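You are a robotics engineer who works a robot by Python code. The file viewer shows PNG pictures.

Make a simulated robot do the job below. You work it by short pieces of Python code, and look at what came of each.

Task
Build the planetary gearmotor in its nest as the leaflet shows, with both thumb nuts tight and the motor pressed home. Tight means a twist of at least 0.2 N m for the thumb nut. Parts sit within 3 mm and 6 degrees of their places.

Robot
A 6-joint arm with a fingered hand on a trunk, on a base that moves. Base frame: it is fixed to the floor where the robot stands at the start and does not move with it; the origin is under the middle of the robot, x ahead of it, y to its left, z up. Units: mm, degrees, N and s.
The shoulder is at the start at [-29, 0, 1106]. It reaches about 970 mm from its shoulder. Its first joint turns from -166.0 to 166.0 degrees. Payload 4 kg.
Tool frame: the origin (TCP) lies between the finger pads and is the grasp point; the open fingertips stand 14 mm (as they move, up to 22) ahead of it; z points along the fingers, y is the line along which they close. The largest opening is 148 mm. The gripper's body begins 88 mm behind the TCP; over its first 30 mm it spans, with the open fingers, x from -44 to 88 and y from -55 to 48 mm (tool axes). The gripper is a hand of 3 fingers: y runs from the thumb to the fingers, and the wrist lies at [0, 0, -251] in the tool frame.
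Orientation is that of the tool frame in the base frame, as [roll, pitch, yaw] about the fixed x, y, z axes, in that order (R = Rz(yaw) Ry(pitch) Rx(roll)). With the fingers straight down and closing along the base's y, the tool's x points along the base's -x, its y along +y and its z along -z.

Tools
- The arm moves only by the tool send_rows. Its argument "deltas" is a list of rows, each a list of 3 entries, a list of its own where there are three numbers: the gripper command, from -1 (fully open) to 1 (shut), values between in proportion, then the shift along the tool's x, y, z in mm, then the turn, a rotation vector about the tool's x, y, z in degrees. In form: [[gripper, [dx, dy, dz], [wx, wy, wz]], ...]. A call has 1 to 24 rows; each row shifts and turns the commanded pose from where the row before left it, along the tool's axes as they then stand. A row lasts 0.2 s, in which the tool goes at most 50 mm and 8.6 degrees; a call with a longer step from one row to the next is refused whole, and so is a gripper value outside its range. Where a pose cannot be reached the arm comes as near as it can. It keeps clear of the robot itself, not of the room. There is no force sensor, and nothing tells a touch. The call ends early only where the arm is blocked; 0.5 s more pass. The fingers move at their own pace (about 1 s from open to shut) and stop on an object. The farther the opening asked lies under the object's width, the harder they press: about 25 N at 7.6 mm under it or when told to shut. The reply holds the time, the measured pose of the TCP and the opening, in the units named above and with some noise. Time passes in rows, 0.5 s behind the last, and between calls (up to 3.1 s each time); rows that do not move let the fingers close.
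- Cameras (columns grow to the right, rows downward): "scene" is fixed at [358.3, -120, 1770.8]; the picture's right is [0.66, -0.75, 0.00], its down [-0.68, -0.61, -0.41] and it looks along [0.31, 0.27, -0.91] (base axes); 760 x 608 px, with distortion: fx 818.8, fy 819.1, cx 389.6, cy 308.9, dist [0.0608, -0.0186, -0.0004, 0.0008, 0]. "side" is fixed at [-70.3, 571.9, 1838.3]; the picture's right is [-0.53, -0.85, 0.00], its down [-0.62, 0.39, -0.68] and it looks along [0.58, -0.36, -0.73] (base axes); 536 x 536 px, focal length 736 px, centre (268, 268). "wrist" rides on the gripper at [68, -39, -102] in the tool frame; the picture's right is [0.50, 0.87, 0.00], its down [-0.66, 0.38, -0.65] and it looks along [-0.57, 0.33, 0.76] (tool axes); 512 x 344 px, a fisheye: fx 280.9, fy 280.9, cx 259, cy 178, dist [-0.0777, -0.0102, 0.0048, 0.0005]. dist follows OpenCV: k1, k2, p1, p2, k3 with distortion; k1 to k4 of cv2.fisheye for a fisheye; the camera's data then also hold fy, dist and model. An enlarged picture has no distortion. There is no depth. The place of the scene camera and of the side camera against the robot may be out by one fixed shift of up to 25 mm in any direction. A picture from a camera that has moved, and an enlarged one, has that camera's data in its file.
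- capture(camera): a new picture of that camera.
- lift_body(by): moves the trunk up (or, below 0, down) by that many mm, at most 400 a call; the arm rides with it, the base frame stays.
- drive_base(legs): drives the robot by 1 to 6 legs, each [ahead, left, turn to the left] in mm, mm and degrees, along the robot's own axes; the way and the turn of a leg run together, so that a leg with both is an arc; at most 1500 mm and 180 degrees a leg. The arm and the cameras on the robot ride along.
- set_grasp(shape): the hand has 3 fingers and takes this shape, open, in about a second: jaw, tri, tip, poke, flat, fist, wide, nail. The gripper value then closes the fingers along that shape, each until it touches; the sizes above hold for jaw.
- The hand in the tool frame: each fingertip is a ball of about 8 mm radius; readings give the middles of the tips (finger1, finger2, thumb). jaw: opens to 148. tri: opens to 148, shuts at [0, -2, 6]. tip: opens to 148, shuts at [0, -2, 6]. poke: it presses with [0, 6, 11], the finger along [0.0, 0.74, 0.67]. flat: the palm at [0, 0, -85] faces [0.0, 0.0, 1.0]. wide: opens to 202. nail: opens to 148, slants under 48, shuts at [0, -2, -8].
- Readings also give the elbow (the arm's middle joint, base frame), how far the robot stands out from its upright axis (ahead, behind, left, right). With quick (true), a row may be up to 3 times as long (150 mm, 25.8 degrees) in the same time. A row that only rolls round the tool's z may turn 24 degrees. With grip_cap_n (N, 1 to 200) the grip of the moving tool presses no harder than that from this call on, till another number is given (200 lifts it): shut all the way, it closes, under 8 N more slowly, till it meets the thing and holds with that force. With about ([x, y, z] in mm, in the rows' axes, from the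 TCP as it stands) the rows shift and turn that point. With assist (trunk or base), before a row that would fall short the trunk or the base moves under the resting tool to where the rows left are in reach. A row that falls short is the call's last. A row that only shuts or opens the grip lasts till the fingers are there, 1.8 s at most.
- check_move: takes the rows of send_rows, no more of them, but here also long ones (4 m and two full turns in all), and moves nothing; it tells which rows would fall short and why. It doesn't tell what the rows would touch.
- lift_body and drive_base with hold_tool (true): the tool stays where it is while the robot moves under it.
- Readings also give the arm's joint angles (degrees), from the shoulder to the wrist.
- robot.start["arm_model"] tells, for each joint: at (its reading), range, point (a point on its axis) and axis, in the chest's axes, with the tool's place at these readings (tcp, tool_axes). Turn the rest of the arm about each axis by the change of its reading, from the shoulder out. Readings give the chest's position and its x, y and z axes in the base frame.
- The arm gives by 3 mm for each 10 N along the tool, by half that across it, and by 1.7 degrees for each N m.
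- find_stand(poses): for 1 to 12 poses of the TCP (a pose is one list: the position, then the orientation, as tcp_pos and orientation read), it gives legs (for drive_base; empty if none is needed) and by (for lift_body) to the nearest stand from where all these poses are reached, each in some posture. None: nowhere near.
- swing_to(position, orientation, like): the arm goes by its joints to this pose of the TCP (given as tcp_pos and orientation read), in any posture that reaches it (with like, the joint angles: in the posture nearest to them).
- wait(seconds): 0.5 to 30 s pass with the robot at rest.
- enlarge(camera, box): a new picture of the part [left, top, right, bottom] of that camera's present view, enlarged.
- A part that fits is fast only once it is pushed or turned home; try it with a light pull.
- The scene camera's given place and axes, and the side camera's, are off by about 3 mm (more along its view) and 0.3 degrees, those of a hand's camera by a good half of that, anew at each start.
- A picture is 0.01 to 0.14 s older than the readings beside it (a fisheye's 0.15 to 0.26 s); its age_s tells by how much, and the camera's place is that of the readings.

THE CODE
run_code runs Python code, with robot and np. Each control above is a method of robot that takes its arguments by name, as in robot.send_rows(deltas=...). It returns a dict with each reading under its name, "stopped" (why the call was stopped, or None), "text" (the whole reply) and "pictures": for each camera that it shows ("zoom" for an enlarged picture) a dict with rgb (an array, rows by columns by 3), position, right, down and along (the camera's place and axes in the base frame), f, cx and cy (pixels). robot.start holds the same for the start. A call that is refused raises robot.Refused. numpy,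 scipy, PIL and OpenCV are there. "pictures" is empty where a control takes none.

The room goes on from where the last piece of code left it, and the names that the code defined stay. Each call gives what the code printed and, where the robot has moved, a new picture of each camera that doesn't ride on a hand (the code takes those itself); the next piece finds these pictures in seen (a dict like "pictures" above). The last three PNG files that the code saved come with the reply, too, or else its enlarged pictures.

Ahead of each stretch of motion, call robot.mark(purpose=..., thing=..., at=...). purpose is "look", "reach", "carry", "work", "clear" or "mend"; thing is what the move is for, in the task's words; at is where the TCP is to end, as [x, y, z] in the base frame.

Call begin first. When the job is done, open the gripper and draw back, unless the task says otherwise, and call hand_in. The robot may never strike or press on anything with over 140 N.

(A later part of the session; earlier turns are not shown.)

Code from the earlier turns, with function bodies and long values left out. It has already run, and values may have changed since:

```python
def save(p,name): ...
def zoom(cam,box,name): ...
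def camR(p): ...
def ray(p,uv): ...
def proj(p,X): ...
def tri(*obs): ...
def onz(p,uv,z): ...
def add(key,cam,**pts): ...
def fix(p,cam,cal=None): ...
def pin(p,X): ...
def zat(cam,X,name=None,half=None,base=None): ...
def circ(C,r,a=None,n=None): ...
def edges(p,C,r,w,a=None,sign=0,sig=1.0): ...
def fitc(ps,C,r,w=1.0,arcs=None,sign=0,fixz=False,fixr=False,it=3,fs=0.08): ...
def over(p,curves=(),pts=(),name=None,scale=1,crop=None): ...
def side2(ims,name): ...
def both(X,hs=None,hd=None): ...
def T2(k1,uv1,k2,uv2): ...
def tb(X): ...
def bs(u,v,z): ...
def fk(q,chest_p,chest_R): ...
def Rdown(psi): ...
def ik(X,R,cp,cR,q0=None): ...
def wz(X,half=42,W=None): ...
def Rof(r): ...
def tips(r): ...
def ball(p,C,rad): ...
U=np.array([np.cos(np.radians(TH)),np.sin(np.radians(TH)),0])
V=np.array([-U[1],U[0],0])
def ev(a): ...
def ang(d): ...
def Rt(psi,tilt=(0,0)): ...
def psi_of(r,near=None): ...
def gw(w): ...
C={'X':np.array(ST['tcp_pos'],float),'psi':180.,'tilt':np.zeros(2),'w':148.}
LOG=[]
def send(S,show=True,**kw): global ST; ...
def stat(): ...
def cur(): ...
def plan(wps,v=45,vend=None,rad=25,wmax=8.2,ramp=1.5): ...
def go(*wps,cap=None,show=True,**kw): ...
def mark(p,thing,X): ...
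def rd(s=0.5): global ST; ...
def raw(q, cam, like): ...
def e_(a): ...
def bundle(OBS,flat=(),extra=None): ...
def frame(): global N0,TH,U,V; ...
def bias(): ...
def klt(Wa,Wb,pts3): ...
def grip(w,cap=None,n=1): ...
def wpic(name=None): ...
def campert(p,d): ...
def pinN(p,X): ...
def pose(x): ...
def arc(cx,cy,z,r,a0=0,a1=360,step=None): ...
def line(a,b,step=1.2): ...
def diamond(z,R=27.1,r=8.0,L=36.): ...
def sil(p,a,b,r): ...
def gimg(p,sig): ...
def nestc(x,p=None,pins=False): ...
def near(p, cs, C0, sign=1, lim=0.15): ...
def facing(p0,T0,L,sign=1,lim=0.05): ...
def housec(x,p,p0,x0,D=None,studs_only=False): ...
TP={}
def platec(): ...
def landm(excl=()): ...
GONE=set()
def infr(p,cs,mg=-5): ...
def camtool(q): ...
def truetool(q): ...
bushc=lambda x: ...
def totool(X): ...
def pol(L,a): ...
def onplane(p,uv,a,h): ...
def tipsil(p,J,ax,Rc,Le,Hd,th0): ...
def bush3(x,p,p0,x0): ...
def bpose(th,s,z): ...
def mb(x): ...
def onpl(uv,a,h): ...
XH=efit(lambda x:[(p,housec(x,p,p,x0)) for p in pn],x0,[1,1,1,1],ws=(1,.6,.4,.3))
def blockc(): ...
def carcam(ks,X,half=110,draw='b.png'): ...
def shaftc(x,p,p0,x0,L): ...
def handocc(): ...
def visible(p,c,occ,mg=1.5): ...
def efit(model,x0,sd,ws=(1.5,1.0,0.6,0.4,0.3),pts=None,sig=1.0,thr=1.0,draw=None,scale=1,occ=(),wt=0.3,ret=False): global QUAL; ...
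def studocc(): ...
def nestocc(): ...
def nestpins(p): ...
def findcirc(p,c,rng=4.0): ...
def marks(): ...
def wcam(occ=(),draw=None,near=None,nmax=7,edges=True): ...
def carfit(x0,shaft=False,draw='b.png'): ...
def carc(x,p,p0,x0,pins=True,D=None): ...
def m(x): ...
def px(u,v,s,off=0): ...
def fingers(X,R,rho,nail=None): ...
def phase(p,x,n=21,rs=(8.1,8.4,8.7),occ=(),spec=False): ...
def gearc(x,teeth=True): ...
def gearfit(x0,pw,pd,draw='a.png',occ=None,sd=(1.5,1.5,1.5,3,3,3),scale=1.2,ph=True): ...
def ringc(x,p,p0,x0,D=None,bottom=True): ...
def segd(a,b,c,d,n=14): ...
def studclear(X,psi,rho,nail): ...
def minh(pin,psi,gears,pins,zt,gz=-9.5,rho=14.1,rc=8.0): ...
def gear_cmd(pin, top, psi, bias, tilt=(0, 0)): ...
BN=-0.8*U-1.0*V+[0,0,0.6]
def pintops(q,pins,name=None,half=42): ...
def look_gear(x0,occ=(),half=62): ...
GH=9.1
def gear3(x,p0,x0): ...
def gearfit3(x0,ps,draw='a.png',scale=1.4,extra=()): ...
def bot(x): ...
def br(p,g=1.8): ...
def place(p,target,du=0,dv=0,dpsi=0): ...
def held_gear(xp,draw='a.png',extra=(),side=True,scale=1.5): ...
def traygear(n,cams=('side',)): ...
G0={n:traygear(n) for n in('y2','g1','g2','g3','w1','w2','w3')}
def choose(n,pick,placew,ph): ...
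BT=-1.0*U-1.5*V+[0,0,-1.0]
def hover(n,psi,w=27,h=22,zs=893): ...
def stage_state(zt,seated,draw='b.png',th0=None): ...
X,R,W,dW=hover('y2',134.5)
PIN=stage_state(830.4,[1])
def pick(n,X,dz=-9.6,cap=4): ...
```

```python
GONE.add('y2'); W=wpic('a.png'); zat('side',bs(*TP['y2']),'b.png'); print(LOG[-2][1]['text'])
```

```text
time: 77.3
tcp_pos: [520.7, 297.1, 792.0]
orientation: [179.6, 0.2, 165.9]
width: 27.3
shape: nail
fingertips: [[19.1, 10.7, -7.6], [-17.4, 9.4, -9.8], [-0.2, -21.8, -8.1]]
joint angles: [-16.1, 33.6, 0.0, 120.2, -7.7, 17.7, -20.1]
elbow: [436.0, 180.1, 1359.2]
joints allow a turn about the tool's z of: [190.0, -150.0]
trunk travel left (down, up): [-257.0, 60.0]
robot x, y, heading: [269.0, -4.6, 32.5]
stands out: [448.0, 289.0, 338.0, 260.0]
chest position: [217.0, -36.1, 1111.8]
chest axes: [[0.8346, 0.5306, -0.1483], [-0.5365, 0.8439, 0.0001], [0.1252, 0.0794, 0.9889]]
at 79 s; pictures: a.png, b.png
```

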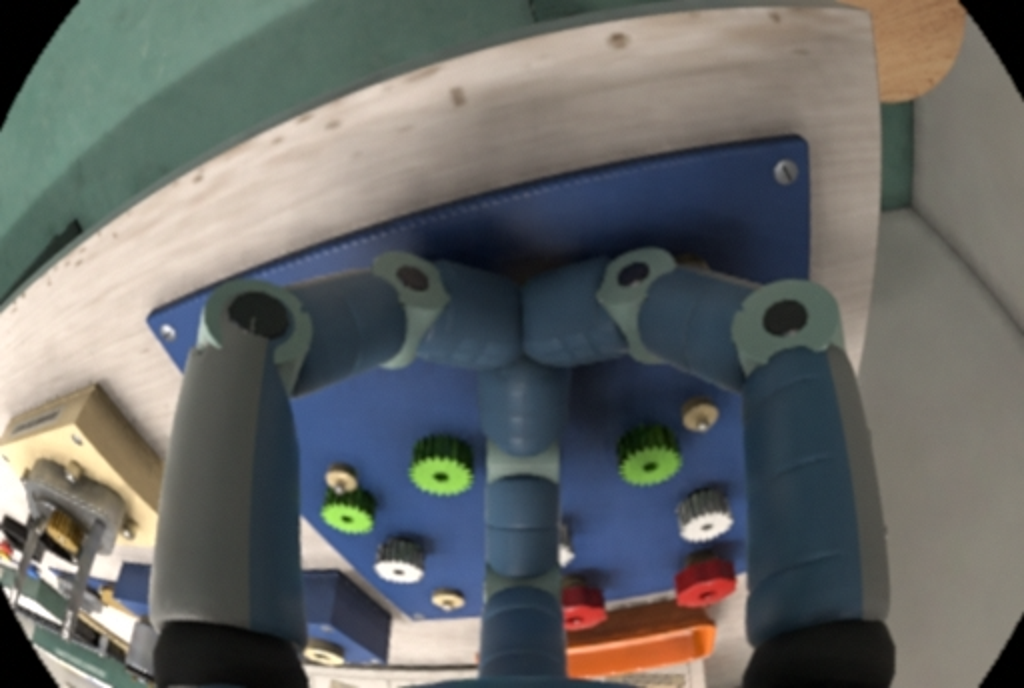

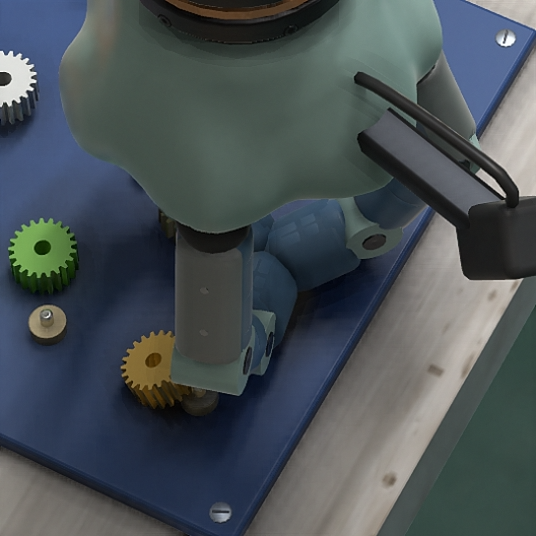

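```python
Cs=dict(C); C.update(LOG[-4][0])
print(tb(C['X']),C['psi'],C['tilt'],C['w'])
g=bs(G0['y2'][0],G0['y2'][1],G0['y2'][2]-9.5)-BT
S=plan([{'z':893,'v':30,'r':8,'tilt':C['tilt']*0.7},{'X':np.r_[g[:2],868],'psi':134.5,'tilt':(0,0),'w':27,'v':42,'r':45},{'X':g+[0,0,22],'v':18}])
print(np.c_[tb(S[:,:3]),S[:,3:]]); C.update(Cs)
print(LOG[-3][1]['text'])
zat('scene',bs(-205,5,795),'a.png',half=40); W=wpic(); zat('wrist',bs(-205,5,795),'b.png',half=60,base=fix(W,'wrist'));
```

```text
[-12.99  -3.01 837.74] 152.4 [-3.78 -1.47] 27.0
[[ -12.99   -3.01  847.22  152.4    -3.59   -1.4    27.  ]
 [ -12.99   -3.01  873.65  152.4    -3.05   -1.19   27.  ]
 [ -31.     -5.1   890.73  150.77   -2.41   -0.94   27.  ]
 [ -71.29   -9.79  885.64  147.13   -1.87   -0.73   27.  ]
 [-111.59  -14.48  880.56  143.49   -1.33   -0.52   27.  ]
 [-151.89  -19.16  875.48  139.85   -0.79   -0.31   27.  ]
 [-189.35  -23.52  868.17  136.47   -0.29   -0.11   27.  ]
 [-209.21  -25.83  850.13  134.68   -0.03   -0.01   27.  ]
 [-211.15  -26.05  831.69  134.5     0.      0.     27.  ]
 [-211.15  -26.05  815.83  134.5     0.      0.     27.  ]
 [-211.15  -26.05  810.14  134.5     0.      0.     27.  ]]
time: 75.1
tcp_pos: [517.3, 295.5, 809.9]
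orientation: [180.0, -0.2, 165.7]
width: 26.5
shape: nail
fingertips: [[19.1, 10.7, -7.6], [-19.1, 10.4, -7.6], [-0.2, -21.8, -8.1]]
joint angles: [-16.2, 30.9, 0.0, 120.8, -6.3, 20.2, -21.3]
elbow: [426.8, 171.8, 1370.4]
joints allow a turn about the tool's z of: [190.0, -150.0]
trunk travel left (down, up): [-257.0, 60.0]
robot x, y, heading: [269.0, -4.6, 32.5]
stands out: [446.0, 289.0, 338.0, 260.0]
chest position: [217.2, -35.8, 1111.8]
chest axes: [[0.8345, 0.5305, -0.1487], [-0.5365, 0.8439, 0.0], [0.1255, 0.0797, 0.9889]]
at 79 s; pictures: a.png, b.png
```

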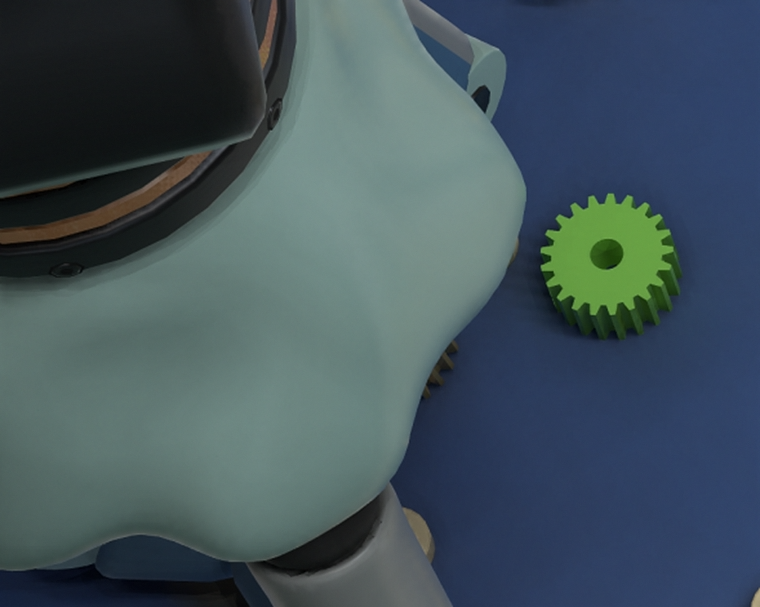

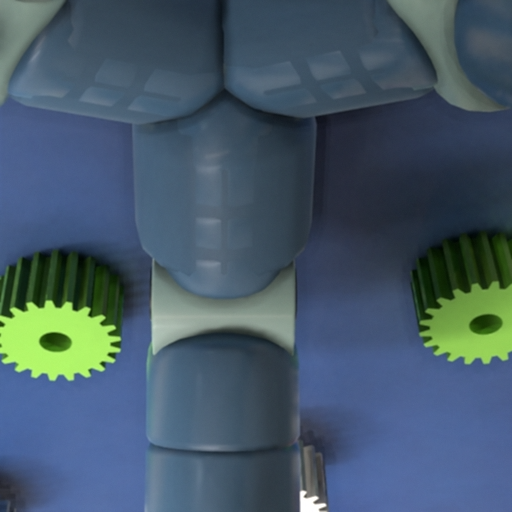

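```python
mark('mend','yellow planet gear',bs(-203,3,815))
go({'dz':8,'v':8,'r':2},{'X':bs(-203,0,820)-BT,'w':28,'v':14},show=False); rd(0.5)
W,dW,qb=wcam(); X,R=truetool(qb); wpic('a.png')
pw=campert(fix(wz(bs(-203,3,796),75,W),'wrist'),dW); save(pw,'b.png')
```

```text
t=81.3 tb=[-203.09   -0.09  819.5 ] psi=134.6 err(uvz)=[-1.09 -1.59 -1.5 ] rot=[0.   0.14 0.08] w=26.6 q6=-25.0 tips=[[19.9, 11.3, -8.4], [-19.2, 11.2, -8.6], [-0.1, -22.0, -7.2]]
cam [ 0.5   2.08 -1.46  0.12 -0.3  -0.03] res [0.5 1.  1.3 1.  0.6 0.4 1.6]
true TCP [-205.46   -0.37  818.49] minus command [-3.46 -1.87 -2.51] rot [ 0.09  0.17 -0.03]
at 81 s; pictures: scene, side, a.png, b.png
```

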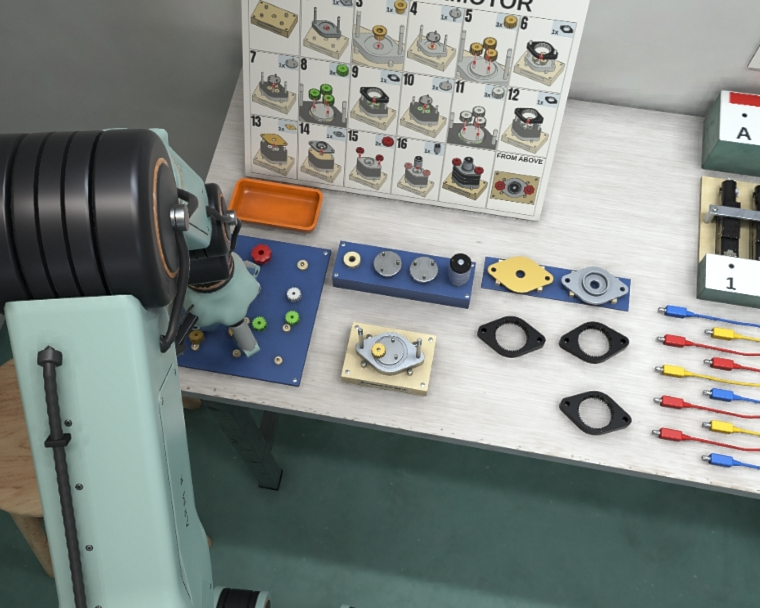

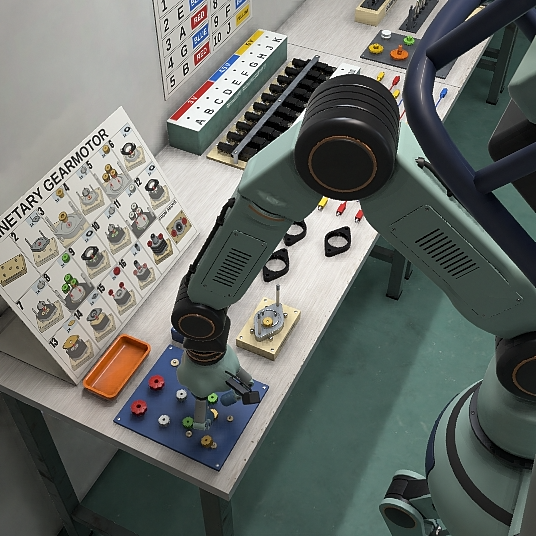

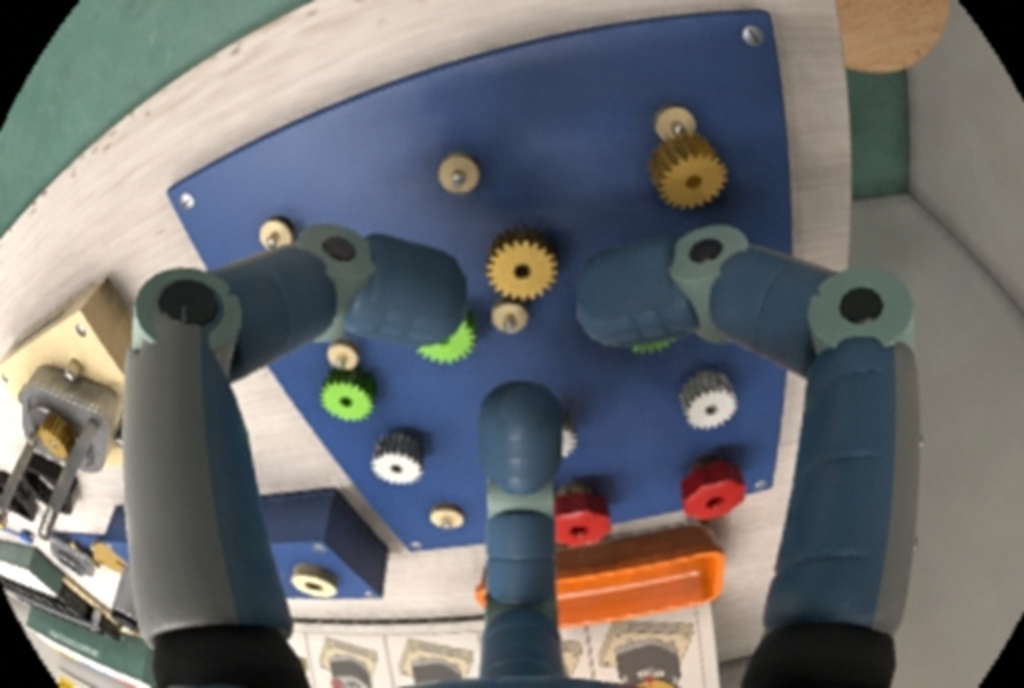

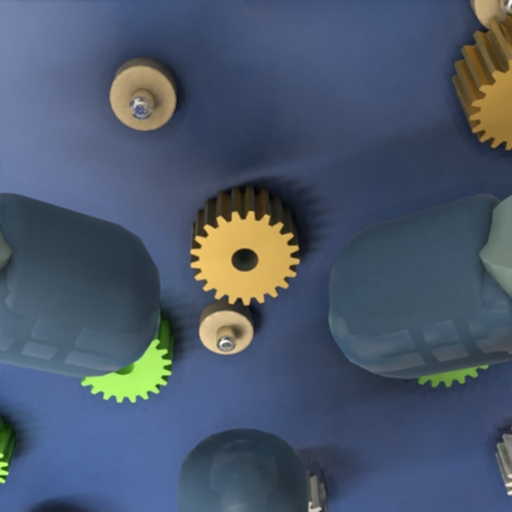

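```python
def refit(n,pw,uv=None):
    x0=np.r_[G0[n][:3],0]
    if uv is not None: x0[:3]=tb(onz(pw,uv,x0[2]))
    c=pose(x0)(arc(0,0,0,2.3)); sh,sc,_=findcirc(pw,c,2.5); x0[:3]=tb(onz(pw,pinN(pw,c).mean(0)+sh,x0[2])); x0[3]=phase(pw,x0,occ=handocc())[0]
    x=efit(lambda x:[(pw,gearc(x))],x0,[1,1,.1,2],ws=(.6,.4,.3),occ=handocc()); print(n,x,QUAL,'moved',x[:2]-G0[n][:2]); return x,QUAL[0][1]
G0['y2'],_=refit('y2',pw,(245,260)); TP['y2']=G0['y2'][:3]; GONE.discard('y2')
def obstacles(excl):
    O=[]
    for n,p in TP.items():
        if n==excl or n in GONE: continue
        if n.startswith('p_'): O+=[(p[0],p[1],7.0 if n=='p_b' else 5.2,791.3),(p[0],p[1],2.6 if n=='p_b' else 1.8,794.8)]
        elif n.startswith('nut'): O.append((p[0],p[1],13.2,806.8))
        else: O.append((p[0],p[1],9.3,p[2]+(2.3 if n=='y1' else 0)))
    for n in('w1','w2','w3','nut1','nut2'):
        if n!=excl: O+=[(TP[n][0],TP[n][1],5.2,791.3),(TP[n][0],TP[n][1],2.5,795.5)]
    O+=[(-88+12,v,12.,811.) for v in range(100,145,10)]
    return np.array(O)
def trayclear(n,psi,z=None,rhos=(14,17,21.5),nail=True,tilt=(0,0),xy=None):
    O=obstacles(n); m=1e9; xy=TP[n][:2] if xy is None else xy; z=TP[n][2]-9.6 if z is None else z
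    for rho in rhos:
        for i,(a,b,r) in enumerate(fingers(bs(*xy,z),Rt(psi,tilt),rho,nail)):
            if i%3==2: continue
            A=tb(np.linspace(a+(a-b)/np.linalg.norm(a-b)*(1.8 if i%3==0 else 0),b,10))
            dr=np.maximum(np.linalg.norm(A[:,None,:2]-O[None,:,:2],axis=2)-O[:,2],0); dz=np.maximum(A[:,None,2]-O[:,3],0)
            m=min(m,np.hypot(dr,dz).min()-8.5)
    return m
for n in('y2','y1','g1','g2','g3','w1','w2','w3'): print(n,' '.join('%d:%.1f'%(p,trayclear(n,p)) for p in range(110,230,5) if trayclear(n,p)>-0.5))
```

```text
y2 [-203.93    1.45  796.69    8.1 ] [(251, 0.72)] moved [ 8.22 29.  ]
y2 165:0.0 170:1.3
y1 170:-0.3
g1 
g2 
g3 
w1 200:2.5 205:1.0 210:0.1
w2 200:2.5 205:0.9 210:0.4 215:0.9 220:-0.3
w3 140:2.4 145:0.9 150:0.6 155:1.1 160:2.6 165:1.8 170:0.8 175:0.7 180:1.4 185:0.7
at 81 s; pictures: none, as the robot has not moved
```

```python
def best(n,rng=range(110,230,2),**k):
    c=np.array([trayclear(n,p,**k) for p in rng]); i=np.argsort(-c)[:1][0]; ok=[p for p,v in zip(rng,c) if v>max(0.3,c[i]-1.2)]; return '%d: %.1f'%(rng[i],c[i]),ok
print('y2',best('y2',rhos=(14,17,20.5)))
G_=set(GONE); GONE|={'y2'}; print('y1',best('y1',rhos=(14,17,20.5)))
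GONE|={'y1'}
for n in('g1','g2','g3'): print(n,'nail',best(n,rhos=(14,17,20.5)),'tip',best(n,rhos=(14,17,20.5),nail=False,z=TP[n][2]+3.6))
GONE=G_
```

```text
y2 ('170: 1.3', [168, 170])
y1 ('168: 0.0', [])
g1 nail ('202: 0.2', []) tip ('214: 4.8', [208, 210, 212, 214, 216, 218])
g2 nail ('152: -1.1', []) tip ('168: 2.8', [164, 166, 168, 170, 172, 174, 176, 178, 180, 182, 184, 186, 188])
g3 nail ('118: -0.5', []) tip ('124: 0.6', [124])
at 81 s; pictures: none, as the robot has not moved
```

```python
def aim(n,X,psi,dz=-9.7):
    R=Rt(psi); return C['X']+(bs(*G0[n][:3])-R@np.array([-0.9,-0.9,dz])-X)
Xt=aim('y2',X,170)
go({'X':Xt+[0,0,15],'psi':170,'w':24,'v':8},show=False); rd(0.5)
def checkpick(n,draw='a.png'):
    GONE.add(n); W,dW,qb=wcam(); GONE.discard(n); X,R=truetool(qb)
    pw=campert(fix(wz(bs(*G0[n][:3]),60,W),'wrist'),dW); x,q=refit(n,pw)
    if draw: over(pw,gearc(x),name=draw)
    if q<0.6: raise RuntimeError('gear not found')
    G0[n]=x; TP[n]=x[:3]; return X
X=checkpick('y2')
def pick(n,X,dz=-9.7,cap=4):
    Xt=aim(n,X,C['psi'],dz)
    go({'X':Xt+[0,0,10.5],'v':5,'r':2},{'X':Xt+[0,0,3],'v':6,'r':1},{'X':Xt,'v':3}); grip(0,cap=cap)
    GONE.add(n); x,ps=held_gear(np.r_[G0[n][:4],0,0],scale=1.2,draw='b.png'); return x
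x=pick('y2',X)
```

```text
t=83.3 tb=[-201.85    4.07  805.1 ] psi=169.9 err(uvz)=[-0.33  1.49  0.59] rot=[-0.28  0.15 -0.12] w=24.3 q6=-60.7 tips=[[18.0, 9.9, -8.0], [-17.2, 10.2, -7.8], [-0.1, -20.3, -7.4]]
cam [-0.7   1.49 -2.07  0.35 -0.23 -0.11] res [0.4 1.5 0.7 0.1 0.3]
true TCP [-202.54    1.87  803.6 ] minus command [-1.03 -0.71 -0.91] rot [ 0.06  0.24 -0.13]
y2 [-203.58    1.35  796.73    8.01] [(245, 0.74)] moved [ 0.35 -0.09]
t=84.7 tb=[-201.98   -1.35  787.9 ] psi=169.9 err(uvz)=[ 1.62 -2.68 -0.04] rot=[-0.28  0.15 -0.12] w=24.3 q6=-59.9 tips=[[18.0, 9.9, -8.0], [-17.2, 10.2, -7.8], [-0.1, -20.3, -7.4]]
t=85.9 tb=[-202.01   -1.21  788.2 ] psi=169.9 err(uvz)=[ 1.58 -2.55  0.26] rot=[-0.28  0.15 -0.12] w=13.4 q6=-59.9 tips=[[11.9, 6.6, -9.3], [-11.7, 6.2, -8.1], [0.0, -13.7, -9.1]]
cam [-0.24  1.18 -1.7   0.4  -0.17 -0.12] res [0.5 0.8 1.7 1.5 0.3 5.5]
true TCP [-204.26   -0.85  787.03] minus command [-0.67 -2.19 -0.91] rot [-0.01  0.35 -0.15]
gear [-203.19    0.08  796.43    7.55    0.36    0.75] [(211, 0.78)] bottom [-203.31    0.14  787.33]
in tool [-1.1  -0.84 -9.41]
at 86 s; pictures: scene, side, a.png, b.png
```

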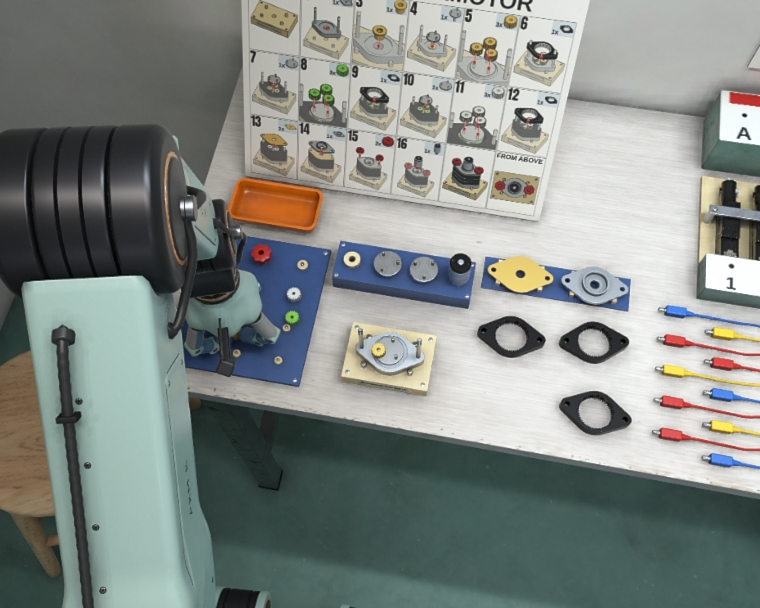

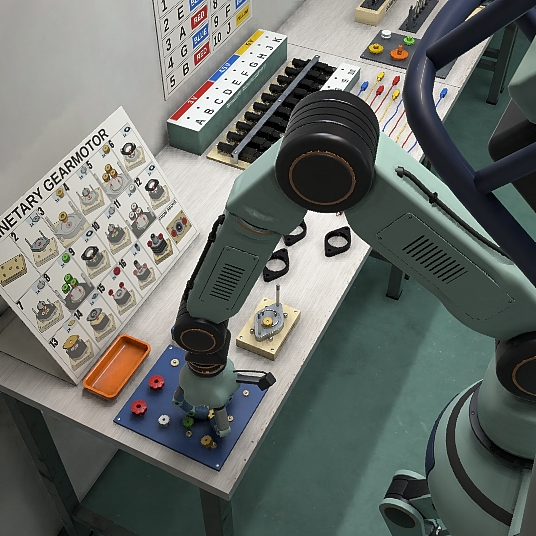

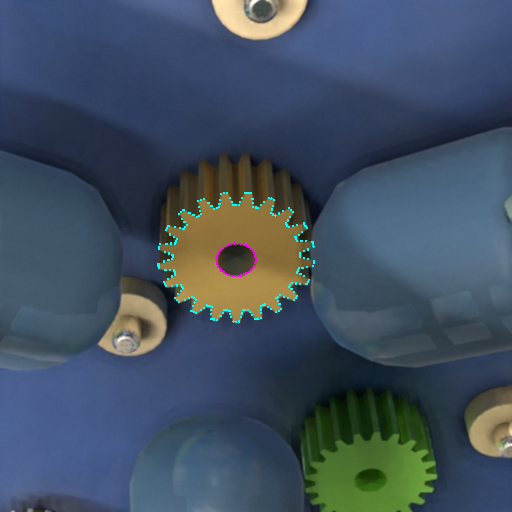

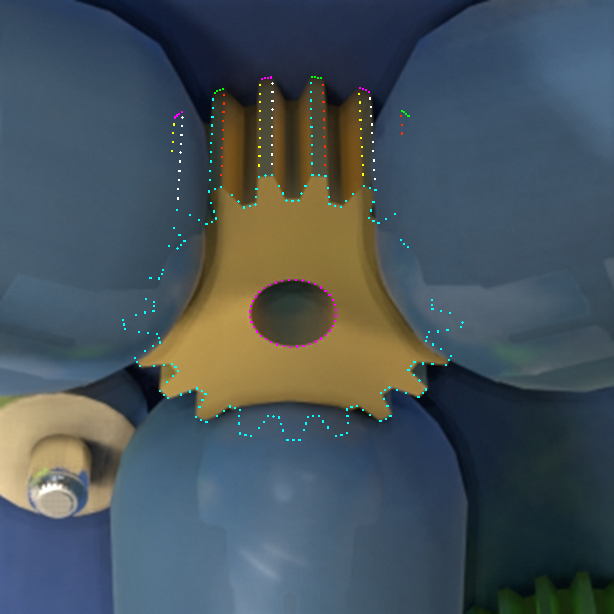

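```python
def depth(pin,psi,tu,tv,gears,pins,zt,gz=-9.8,rho=14.1,rc=8.2):
    t=(tu*U+tv*V)[:2]; R=Rt(psi,t)
    for e in np.arange(9,-1.01,-.25):
        X=bs(pin[0],pin[1],zt-e)-R@np.array([0,0,gz+9.1]); caps=fingers(X,R,rho,True); ok=True
        for a,b,r in caps[::3]:
            A=tb(np.linspace(a+(a-b)/np.linalg.norm(a-b)*1.8,b,12))
            for o,rr in [(g,8.8) for g in gears]+[(g,2.0) for g in pins]:
                dr=np.maximum(np.linalg.norm(A[:,:2]-o[:2],axis=1)-rr,0); dz=np.maximum(A[:,2]-zt,0)
                if np.hypot(dr,dz).min()<rc: ok=False
        if ok: break
    sc=min(min(segd(a,b,s[1],s[2])-r-3 for a,b,r in fingers(X+[0,0,h],R,rh,True) for s in studocc()) for h in(0,15,30) for rh in(14,20))
    return e,round(sc,1)
for psi in(141.5,158.6):
    print(psi,[((tu,tv),depth(PIN[2],psi,tu,tv,[PIN[1]],[PIN[0]],830.5)) for tu,tv in[(0,0),(6,0),(6,3),(4,5),(0,6)]])
```

```text
141.5 [((0, 0), (np.float64(0.25), np.float64(9.9))), ((6, 0), (np.float64(-0.25), np.float64(10.6))), ((6, 3), (np.float64(0.75), np.float64(10.3))), ((4, 5), (np.float64(1.5), np.float64(10.0))), ((0, 6), (np.float64(2.0), np.float64(9.5)))]
158.6 [((0, 0), (np.float64(0.75), np.float64(4.2))), ((6, 0), (np.float64(3.0), np.float64(5.0))), ((6, 3), (np.float64(3.25), np.float64(4.8))), ((4, 5), (np.float64(2.75), np.float64(4.4))), ((0, 6), (np.float64(1.5), np.float64(3.9)))]
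at 86 s; pictures: none, as the robot has not moved
```

```python
def carry_gear(name,pin,psi,tu,tv,zt,gap=3.5,zs=893,bias=None):
    t=(tu*U+tv*V)[:2]; R=Rt(psi,t); bias=BN if bias is None else bias
    tg=bs(pin[0],pin[1],zt+gap)-R@np.array([-1.1,-1.1,-9.8+9.1])-bias
    mark('carry',name,tg-[0,0,6])
    go({'dz':10,'v':8,'r':3},{'z':zs,'v':30,'r':45},{'X':np.r_[tg[:2],zs],'psi':psi,'tilt':t,'v':35,'r':10},{'X':tg,'v':16},show=False); rd(0.6)
    top=tb(bs(pin[0],pin[1],zt+gap)-R[:,2]*9.1)
    return held_gear(np.r_[top,0,tu,tv],extra=pinc())
def pinc(): return [pose(q)(arc(0,0,0,1.35)) for q in PIN]+[pose([*q[:2],q[2]-9])(arc(0,0,0,2)) for q in PIN]
BN=-1.2*U-1.5*V+[0,0,-0.3]
x,ps=carry_gear('yellow planet gear',PIN[2],158.6,5,2,830.4); print(PIN[2])
```

```text
t=90.0 tb=[ 11.54  -8.69 834.  ] psi=158.9 err(uvz)=[ 1.89 -1.36  0.5 ] rot=[ 0.04 -0.11  0.2 ] w=11.8 q6=-99.7 tips=[[12.3, 5.8, -8.0], [-11.3, 5.9, -9.6], [0.5, -13.6, -7.9]]
cam [ 1.48  0.87 -1.43  0.07  0.28 -0.14] res [ 0.6  2.3  1.   1.3 20.3  0.6]
true TCP [  9.9   -8.85 832.1 ] minus command [ 0.25 -1.52 -1.4 ] rot [-0.39  0.11  0.18]
gear [  9.03  -8.72 843.8    0.45   4.06   4.13] [(232, 0.61), (120, 0.53)] bottom [  8.37  -8.08 834.74]
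in tool [ -0.52   1.6  -11.61]
[  9.9   -8.27 830.4 ]
at 90 s; pictures: scene, side, a.png
```

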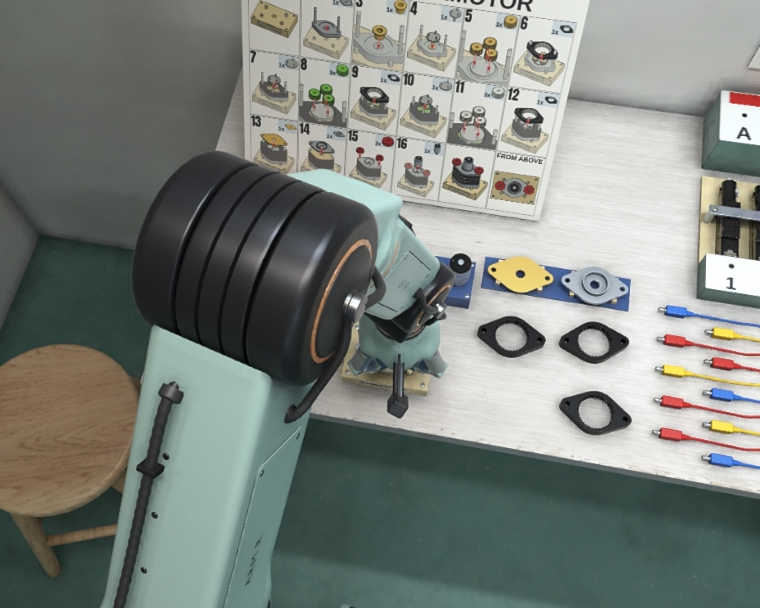

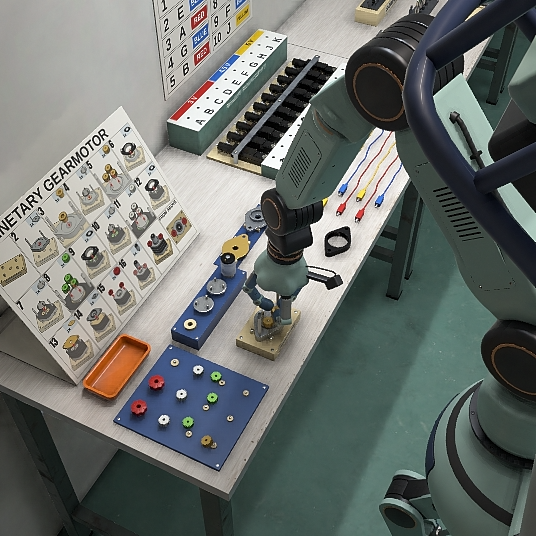

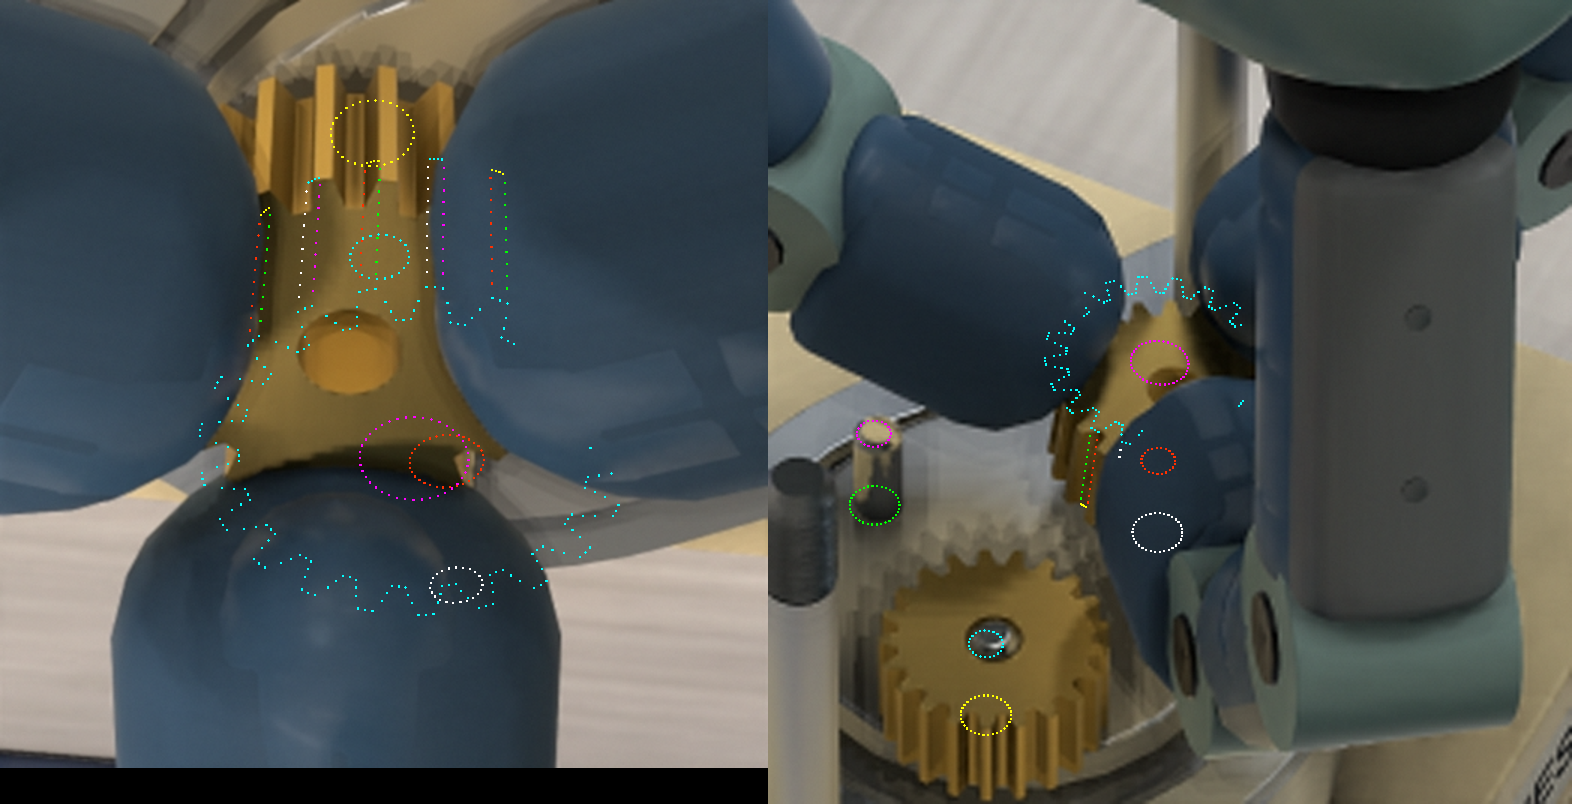

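```python
g0,e=tri((ps[0],px(348,352,1.5)),(ps[1],px(1172,388,1.5,768))); print(tb(g0),e)
x0=np.r_[tb(g0),0,5,2]; x0[3]=phase(ps[0],x0,occ=handocc())[0]; print(x0)
_h=handocc
def gearfit3(x0,ps,draw='a.png',scale=1.4,extra=(),ws=(.35,.3,.25,.2)):
    O=[(t[0],t[1],t[2],t[3]-2.5) if t[0]=='cap' else t for t in handocc()]+studocc()
    x=efit(lambda x:[(p,gear3(x,p,x0)) for p in ps],x0,(1.5,1.5,1.5,3,5,5),ws=ws,occ=O,thr=.7)
    print('gear',x,QUAL,'bottom',tb(pose(x)([0,0,-GH])))
    if draw: side2([over(p,[c[v] for c in gear3(x,p,x0) for v in[visible(p,c,O,-1)] if v.any()]+list(extra),scale=scale) for p in ps],draw)
    return x
x0[3]=13; x=gearfit3(x0,ps,extra=pinc(),scale=1.5,ws=(.6,.5,.4,.3,.2))
```

```text
[ 11.67  -8.54 837.46] 0.10619557023025566
[ 11.67  -8.54 837.46  10.52   5.     2.  ]
gear [ 11.67  -8.83 837.64  11.22   6.09   2.8 ] [(390, 0.69), (186, 0.68)] bottom [ 11.23  -7.87 828.6 ]
at 90 s; pictures: a.png
```

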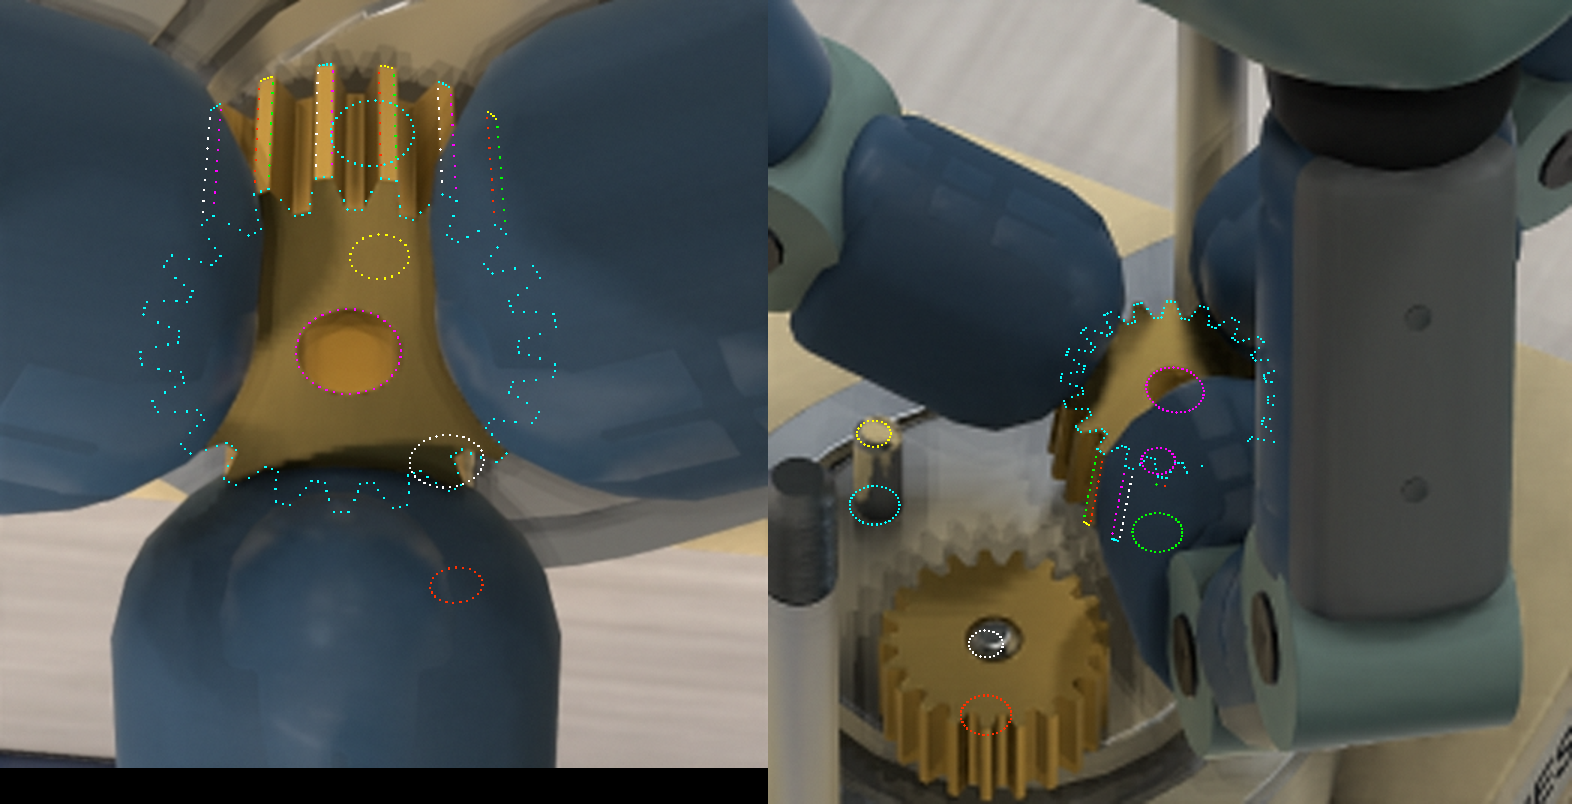

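```python
s0=cur(); S=[]
for d,w_ in[(1.5,0),(3.2,0),(4.2,0),(4.2,20),(4.2,20),(1.5,24),(-5,26)]:
    s=s0.copy(); s[2]-=d; s[:3]-=U*min(0.7,max(d,0)*0.3+(0.7 if w_ else 0)); s[6]=w_; S.append(s)
send(S); W=wpic(); zat('wrist',bs(3,0,828),'a.png',half=70,base=fix(W,'wrist'));
```

```text
t=92.4 tb=[  8.97  -8.3  839.3 ] psi=158.9 err(uvz)=[ 0.02 -0.97  0.8 ] rot=[ 0.04 -0.11  0.2 ] w=25.5 q6=-98.9 tips=[[17.9, 11.5, -7.1], [-17.7, 10.7, -8.4], [-0.2, -20.9, -7.6]]
at 92 s; pictures: scene, side, a.png
```

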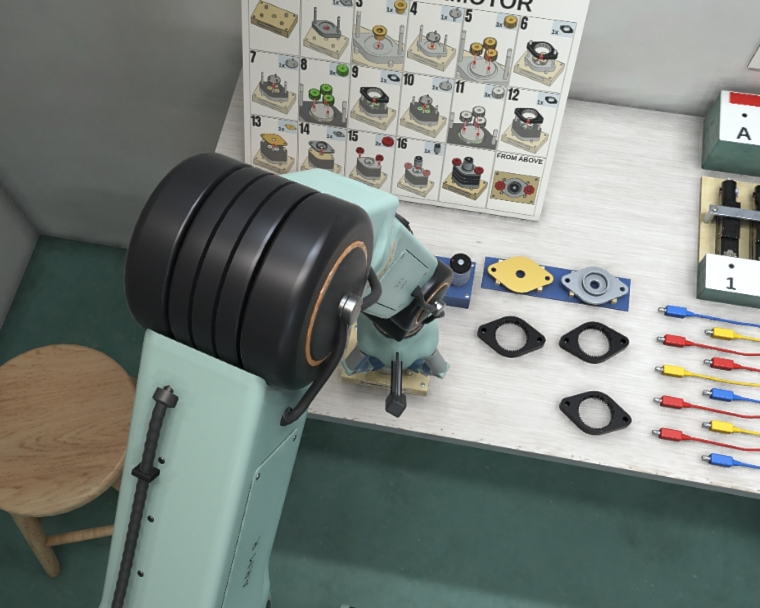

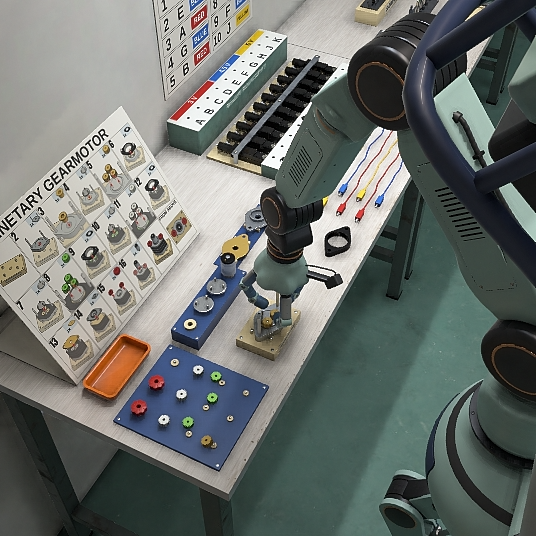

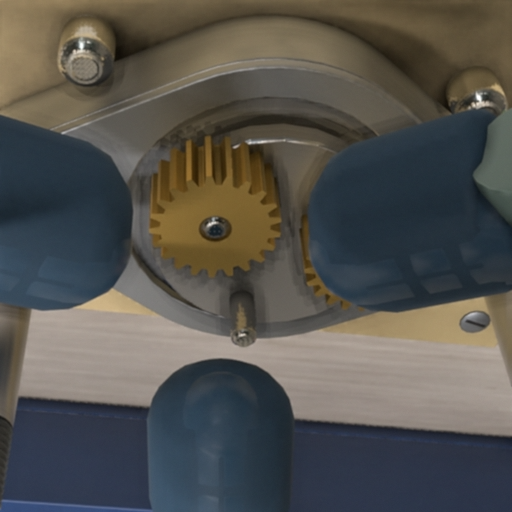

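```python
G0['y1']=np.array([-252.8,-10.2,796.55,0.])
print(trayclear('y1',170,z=786.5,xy=G0['y1'][:2],rhos=(14,17,20.5)))
BT=-1.5*U-1.5*V+[0,0,-1.0]
X,R,W,dW=hover('y1',170,w=24,h=20)
pw=campert(fix(wz(bs(-252,-12,797),70,W),'wrist'),dW)
x0=np.r_[TP['y1'],0,-15,-1]; c=pose(x0)(arc(0,0,0,2.3)); sh,_,_=findcirc(pw,c,2.5); x0[:3]=tb(onz(pw,pinN(pw,c).mean(0)+sh,x0[2])); x0[3]=phase(pw,x0,occ=handocc())[0]
x=efit(lambda x:[(pw,gearc(x))],x0,[1,1,.3,2,3,3],ws=(.6,.4,.3),occ=handocc(),draw='a.png'); print(x,QUAL)
PIN=stage_state(830.4,[1,2])
```

```text
-0.47328944986862176
t=95.8 tb=[-252.8    -9.95  808.9 ] psi=170.0 err(uvz)=[-1.5  -1.25  0.85] rot=[-0.15 -0.28 -0.02] w=25.0 q6=-51.1 tips=[[17.1, 9.6, -8.3], [-17.9, 10.4, -8.8], [0.5, -19.6, -7.8]]
cam [-0.31 -0.89 -0.62  0.27  0.1   0.1 ] res [0.5 1.3 0.2 0.3]
true TCP [-253.62  -11.09  808.51] minus command [-2.32 -2.39  0.46] rot [-0.08  0.06  0.07]
[-251.18  -14.03  798.14   -0.15  -17.72   -2.87] [(251, 0.83)]
pins [  1.75  13.99 -13.28  -3.8    9.56  -7.71] centre [-0.66  0.82] r [13.38 13.44 13.32] theta 80.0 phases [(1, np.float64(13.7), 0.76), (2, np.float64(9.9), 0.76)] mesh phase 11.1
at 96 s; pictures: scene, side, a.png, b.png
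```

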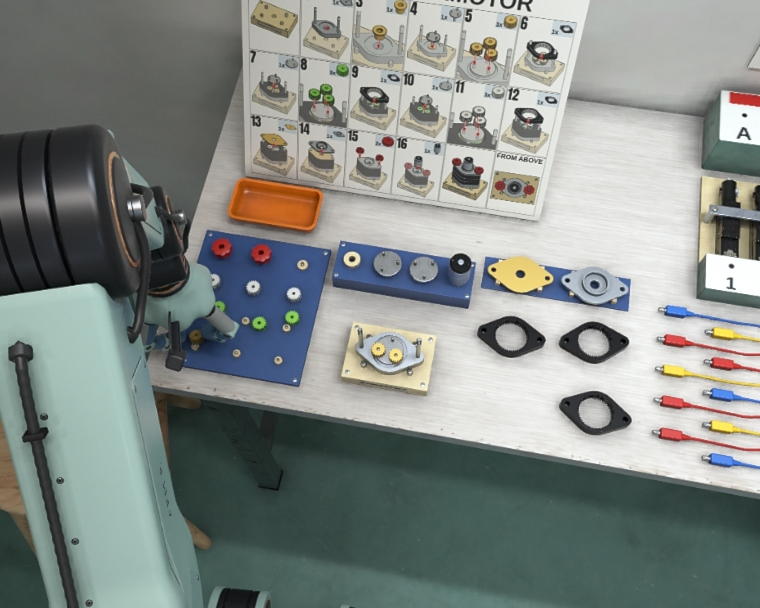

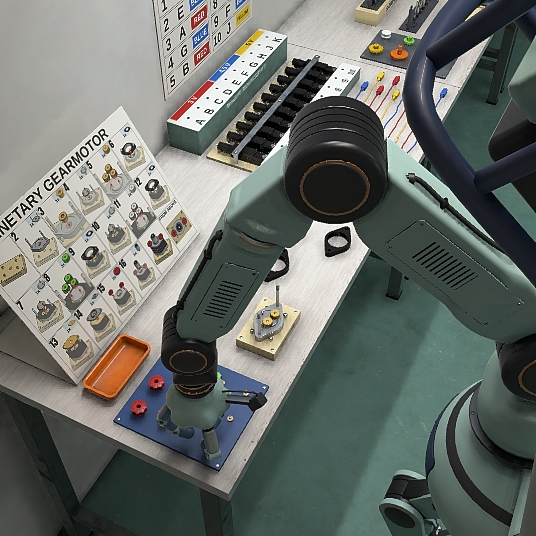

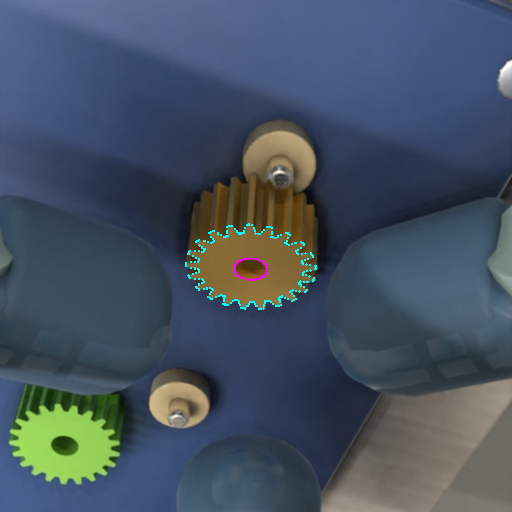

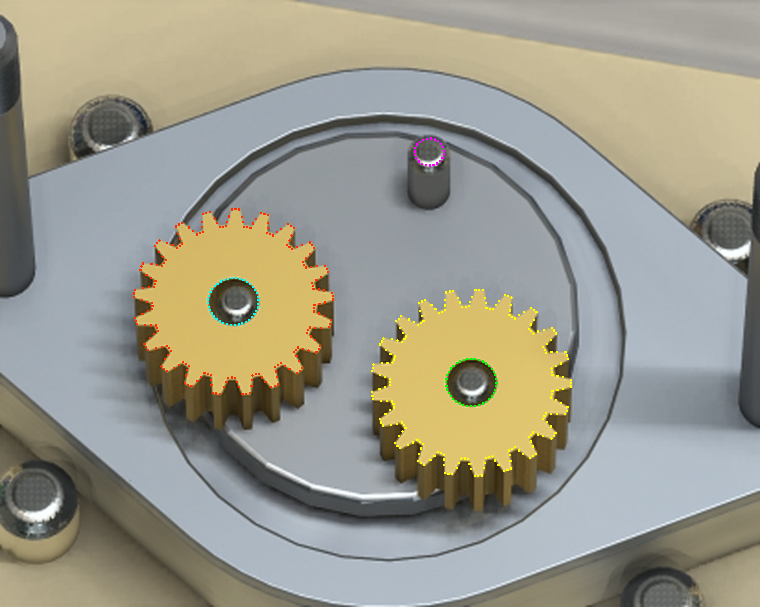

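```python
def pick(n,X,dz=-10.3,cap=3):
    Xt=aim(n,X,C['psi'],dz)
    go({'X':Xt+[0,0,13],'v':7,'r':2},{'X':Xt+[0,0,3],'v':7,'r':1},{'X':Xt,'v':3}); grip(0,cap=cap)
    GONE.add(n); x,ps=held_gear(np.r_[G0[n][:4],0,0],scale=1.2,draw='b.png'); return x
x=pick('y1',X)
```

```text
t=97.2 tb=[-250.07  -10.08  786.1 ] psi=170.0 err(uvz)=[ 1.45 -1.54  0.31] rot=[-0.15 -0.28 -0.02] w=25.0 q6=-50.7 tips=[[17.1, 9.6, -8.3], [-16.8, 10.7, -8.7], [0.5, -19.6, -7.8]]
t=98.1 tb=[-249.93  -10.05  786.1 ] psi=170.0 err(uvz)=[ 1.59 -1.5   0.31] rot=[-0.15 -0.28 -0.02] w=15.6 q6=-50.7 tips=[[15.5, 8.7, -7.1], [-9.4, 4.9, -8.0], [0.2, -17.9, -7.8]]
cam [-0.73  1.61 -0.56  0.13 -0.12  0.01] res [0.2 0.2 0.2 0.8 0.4]
true TCP [-252.46   -9.82  785.2 ] minus command [-0.94 -1.28 -0.58] rot [-0.05 -0.18 -0.07]
gear [-250.04  -11.    796.39   15.26   -7.13   -1.61] [(371, 0.63)] bottom [-249.79  -12.13  787.37]
in tool [  0.74  -2.62 -11.18]
at 98 s; pictures: scene, side, b.png
```

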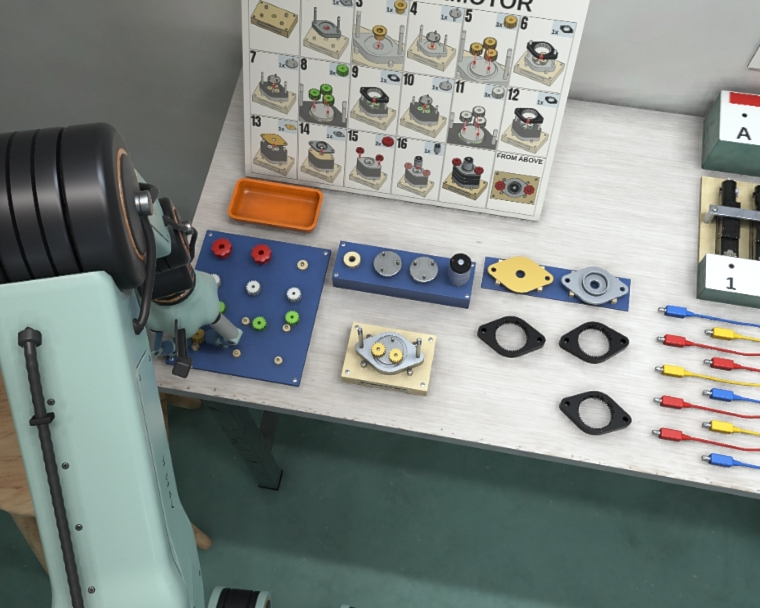

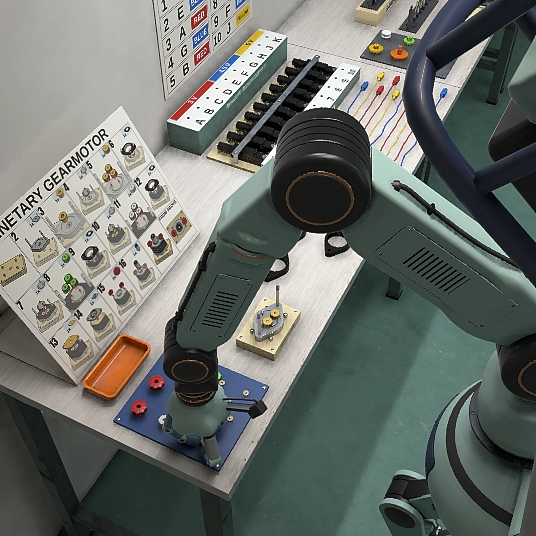

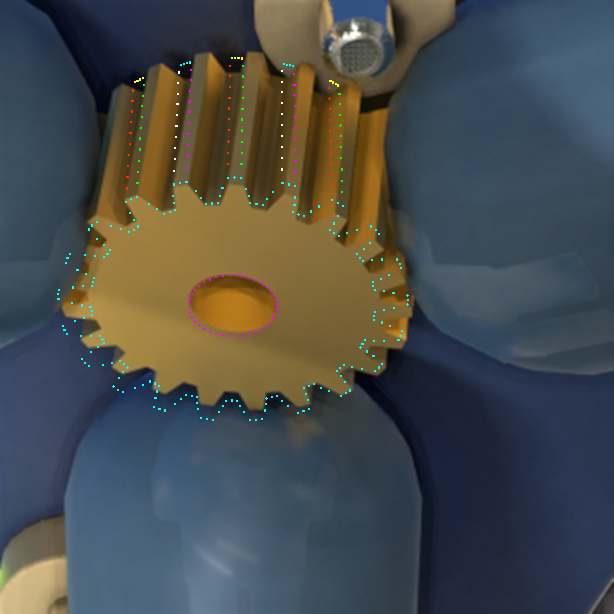

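```python
W,dW,qb=wcam(); X,R=truetool(qb); pw=campert(fix(wz(bs(-251,-13,796),42,W),'wrist'),dW)
x0=np.r_[-250.5,-13.5,798.1,0,-17,3]; c=pose(x0)(arc(0,0,0,2.3)); sh,_,_=findcirc(pw,c,3); x0[:3]=tb(onz(pw,pinN(pw,c).mean(0)+sh,x0[2])); x0[3]=phase(pw,x0)[0]
x=efit(lambda x:[(pw,gearc(x))],x0,[1,1,1,2,5,5],ws=(.6,.4,.3)); x=gearfit3(x,[pw]); print('in tool',R.T@(bs(*x[:3])-X))
```

```text
cam [-0.7   1.7  -0.59  0.11 -0.13 -0.01] res [0.3 0.2 0.3 0.6 0.4]
true TCP [-252.48   -9.74  785.15] minus command [-0.96 -1.2  -0.63] rot [-0.05 -0.2  -0.08]
gear [-249.5   -12.55  798.33   14.3   -13.7     1.81] [(395, 0.93)] bottom [-249.78  -14.7   789.49]
in tool [  2.24  -3.47 -13.16]
at 98 s; pictures: a.png
```

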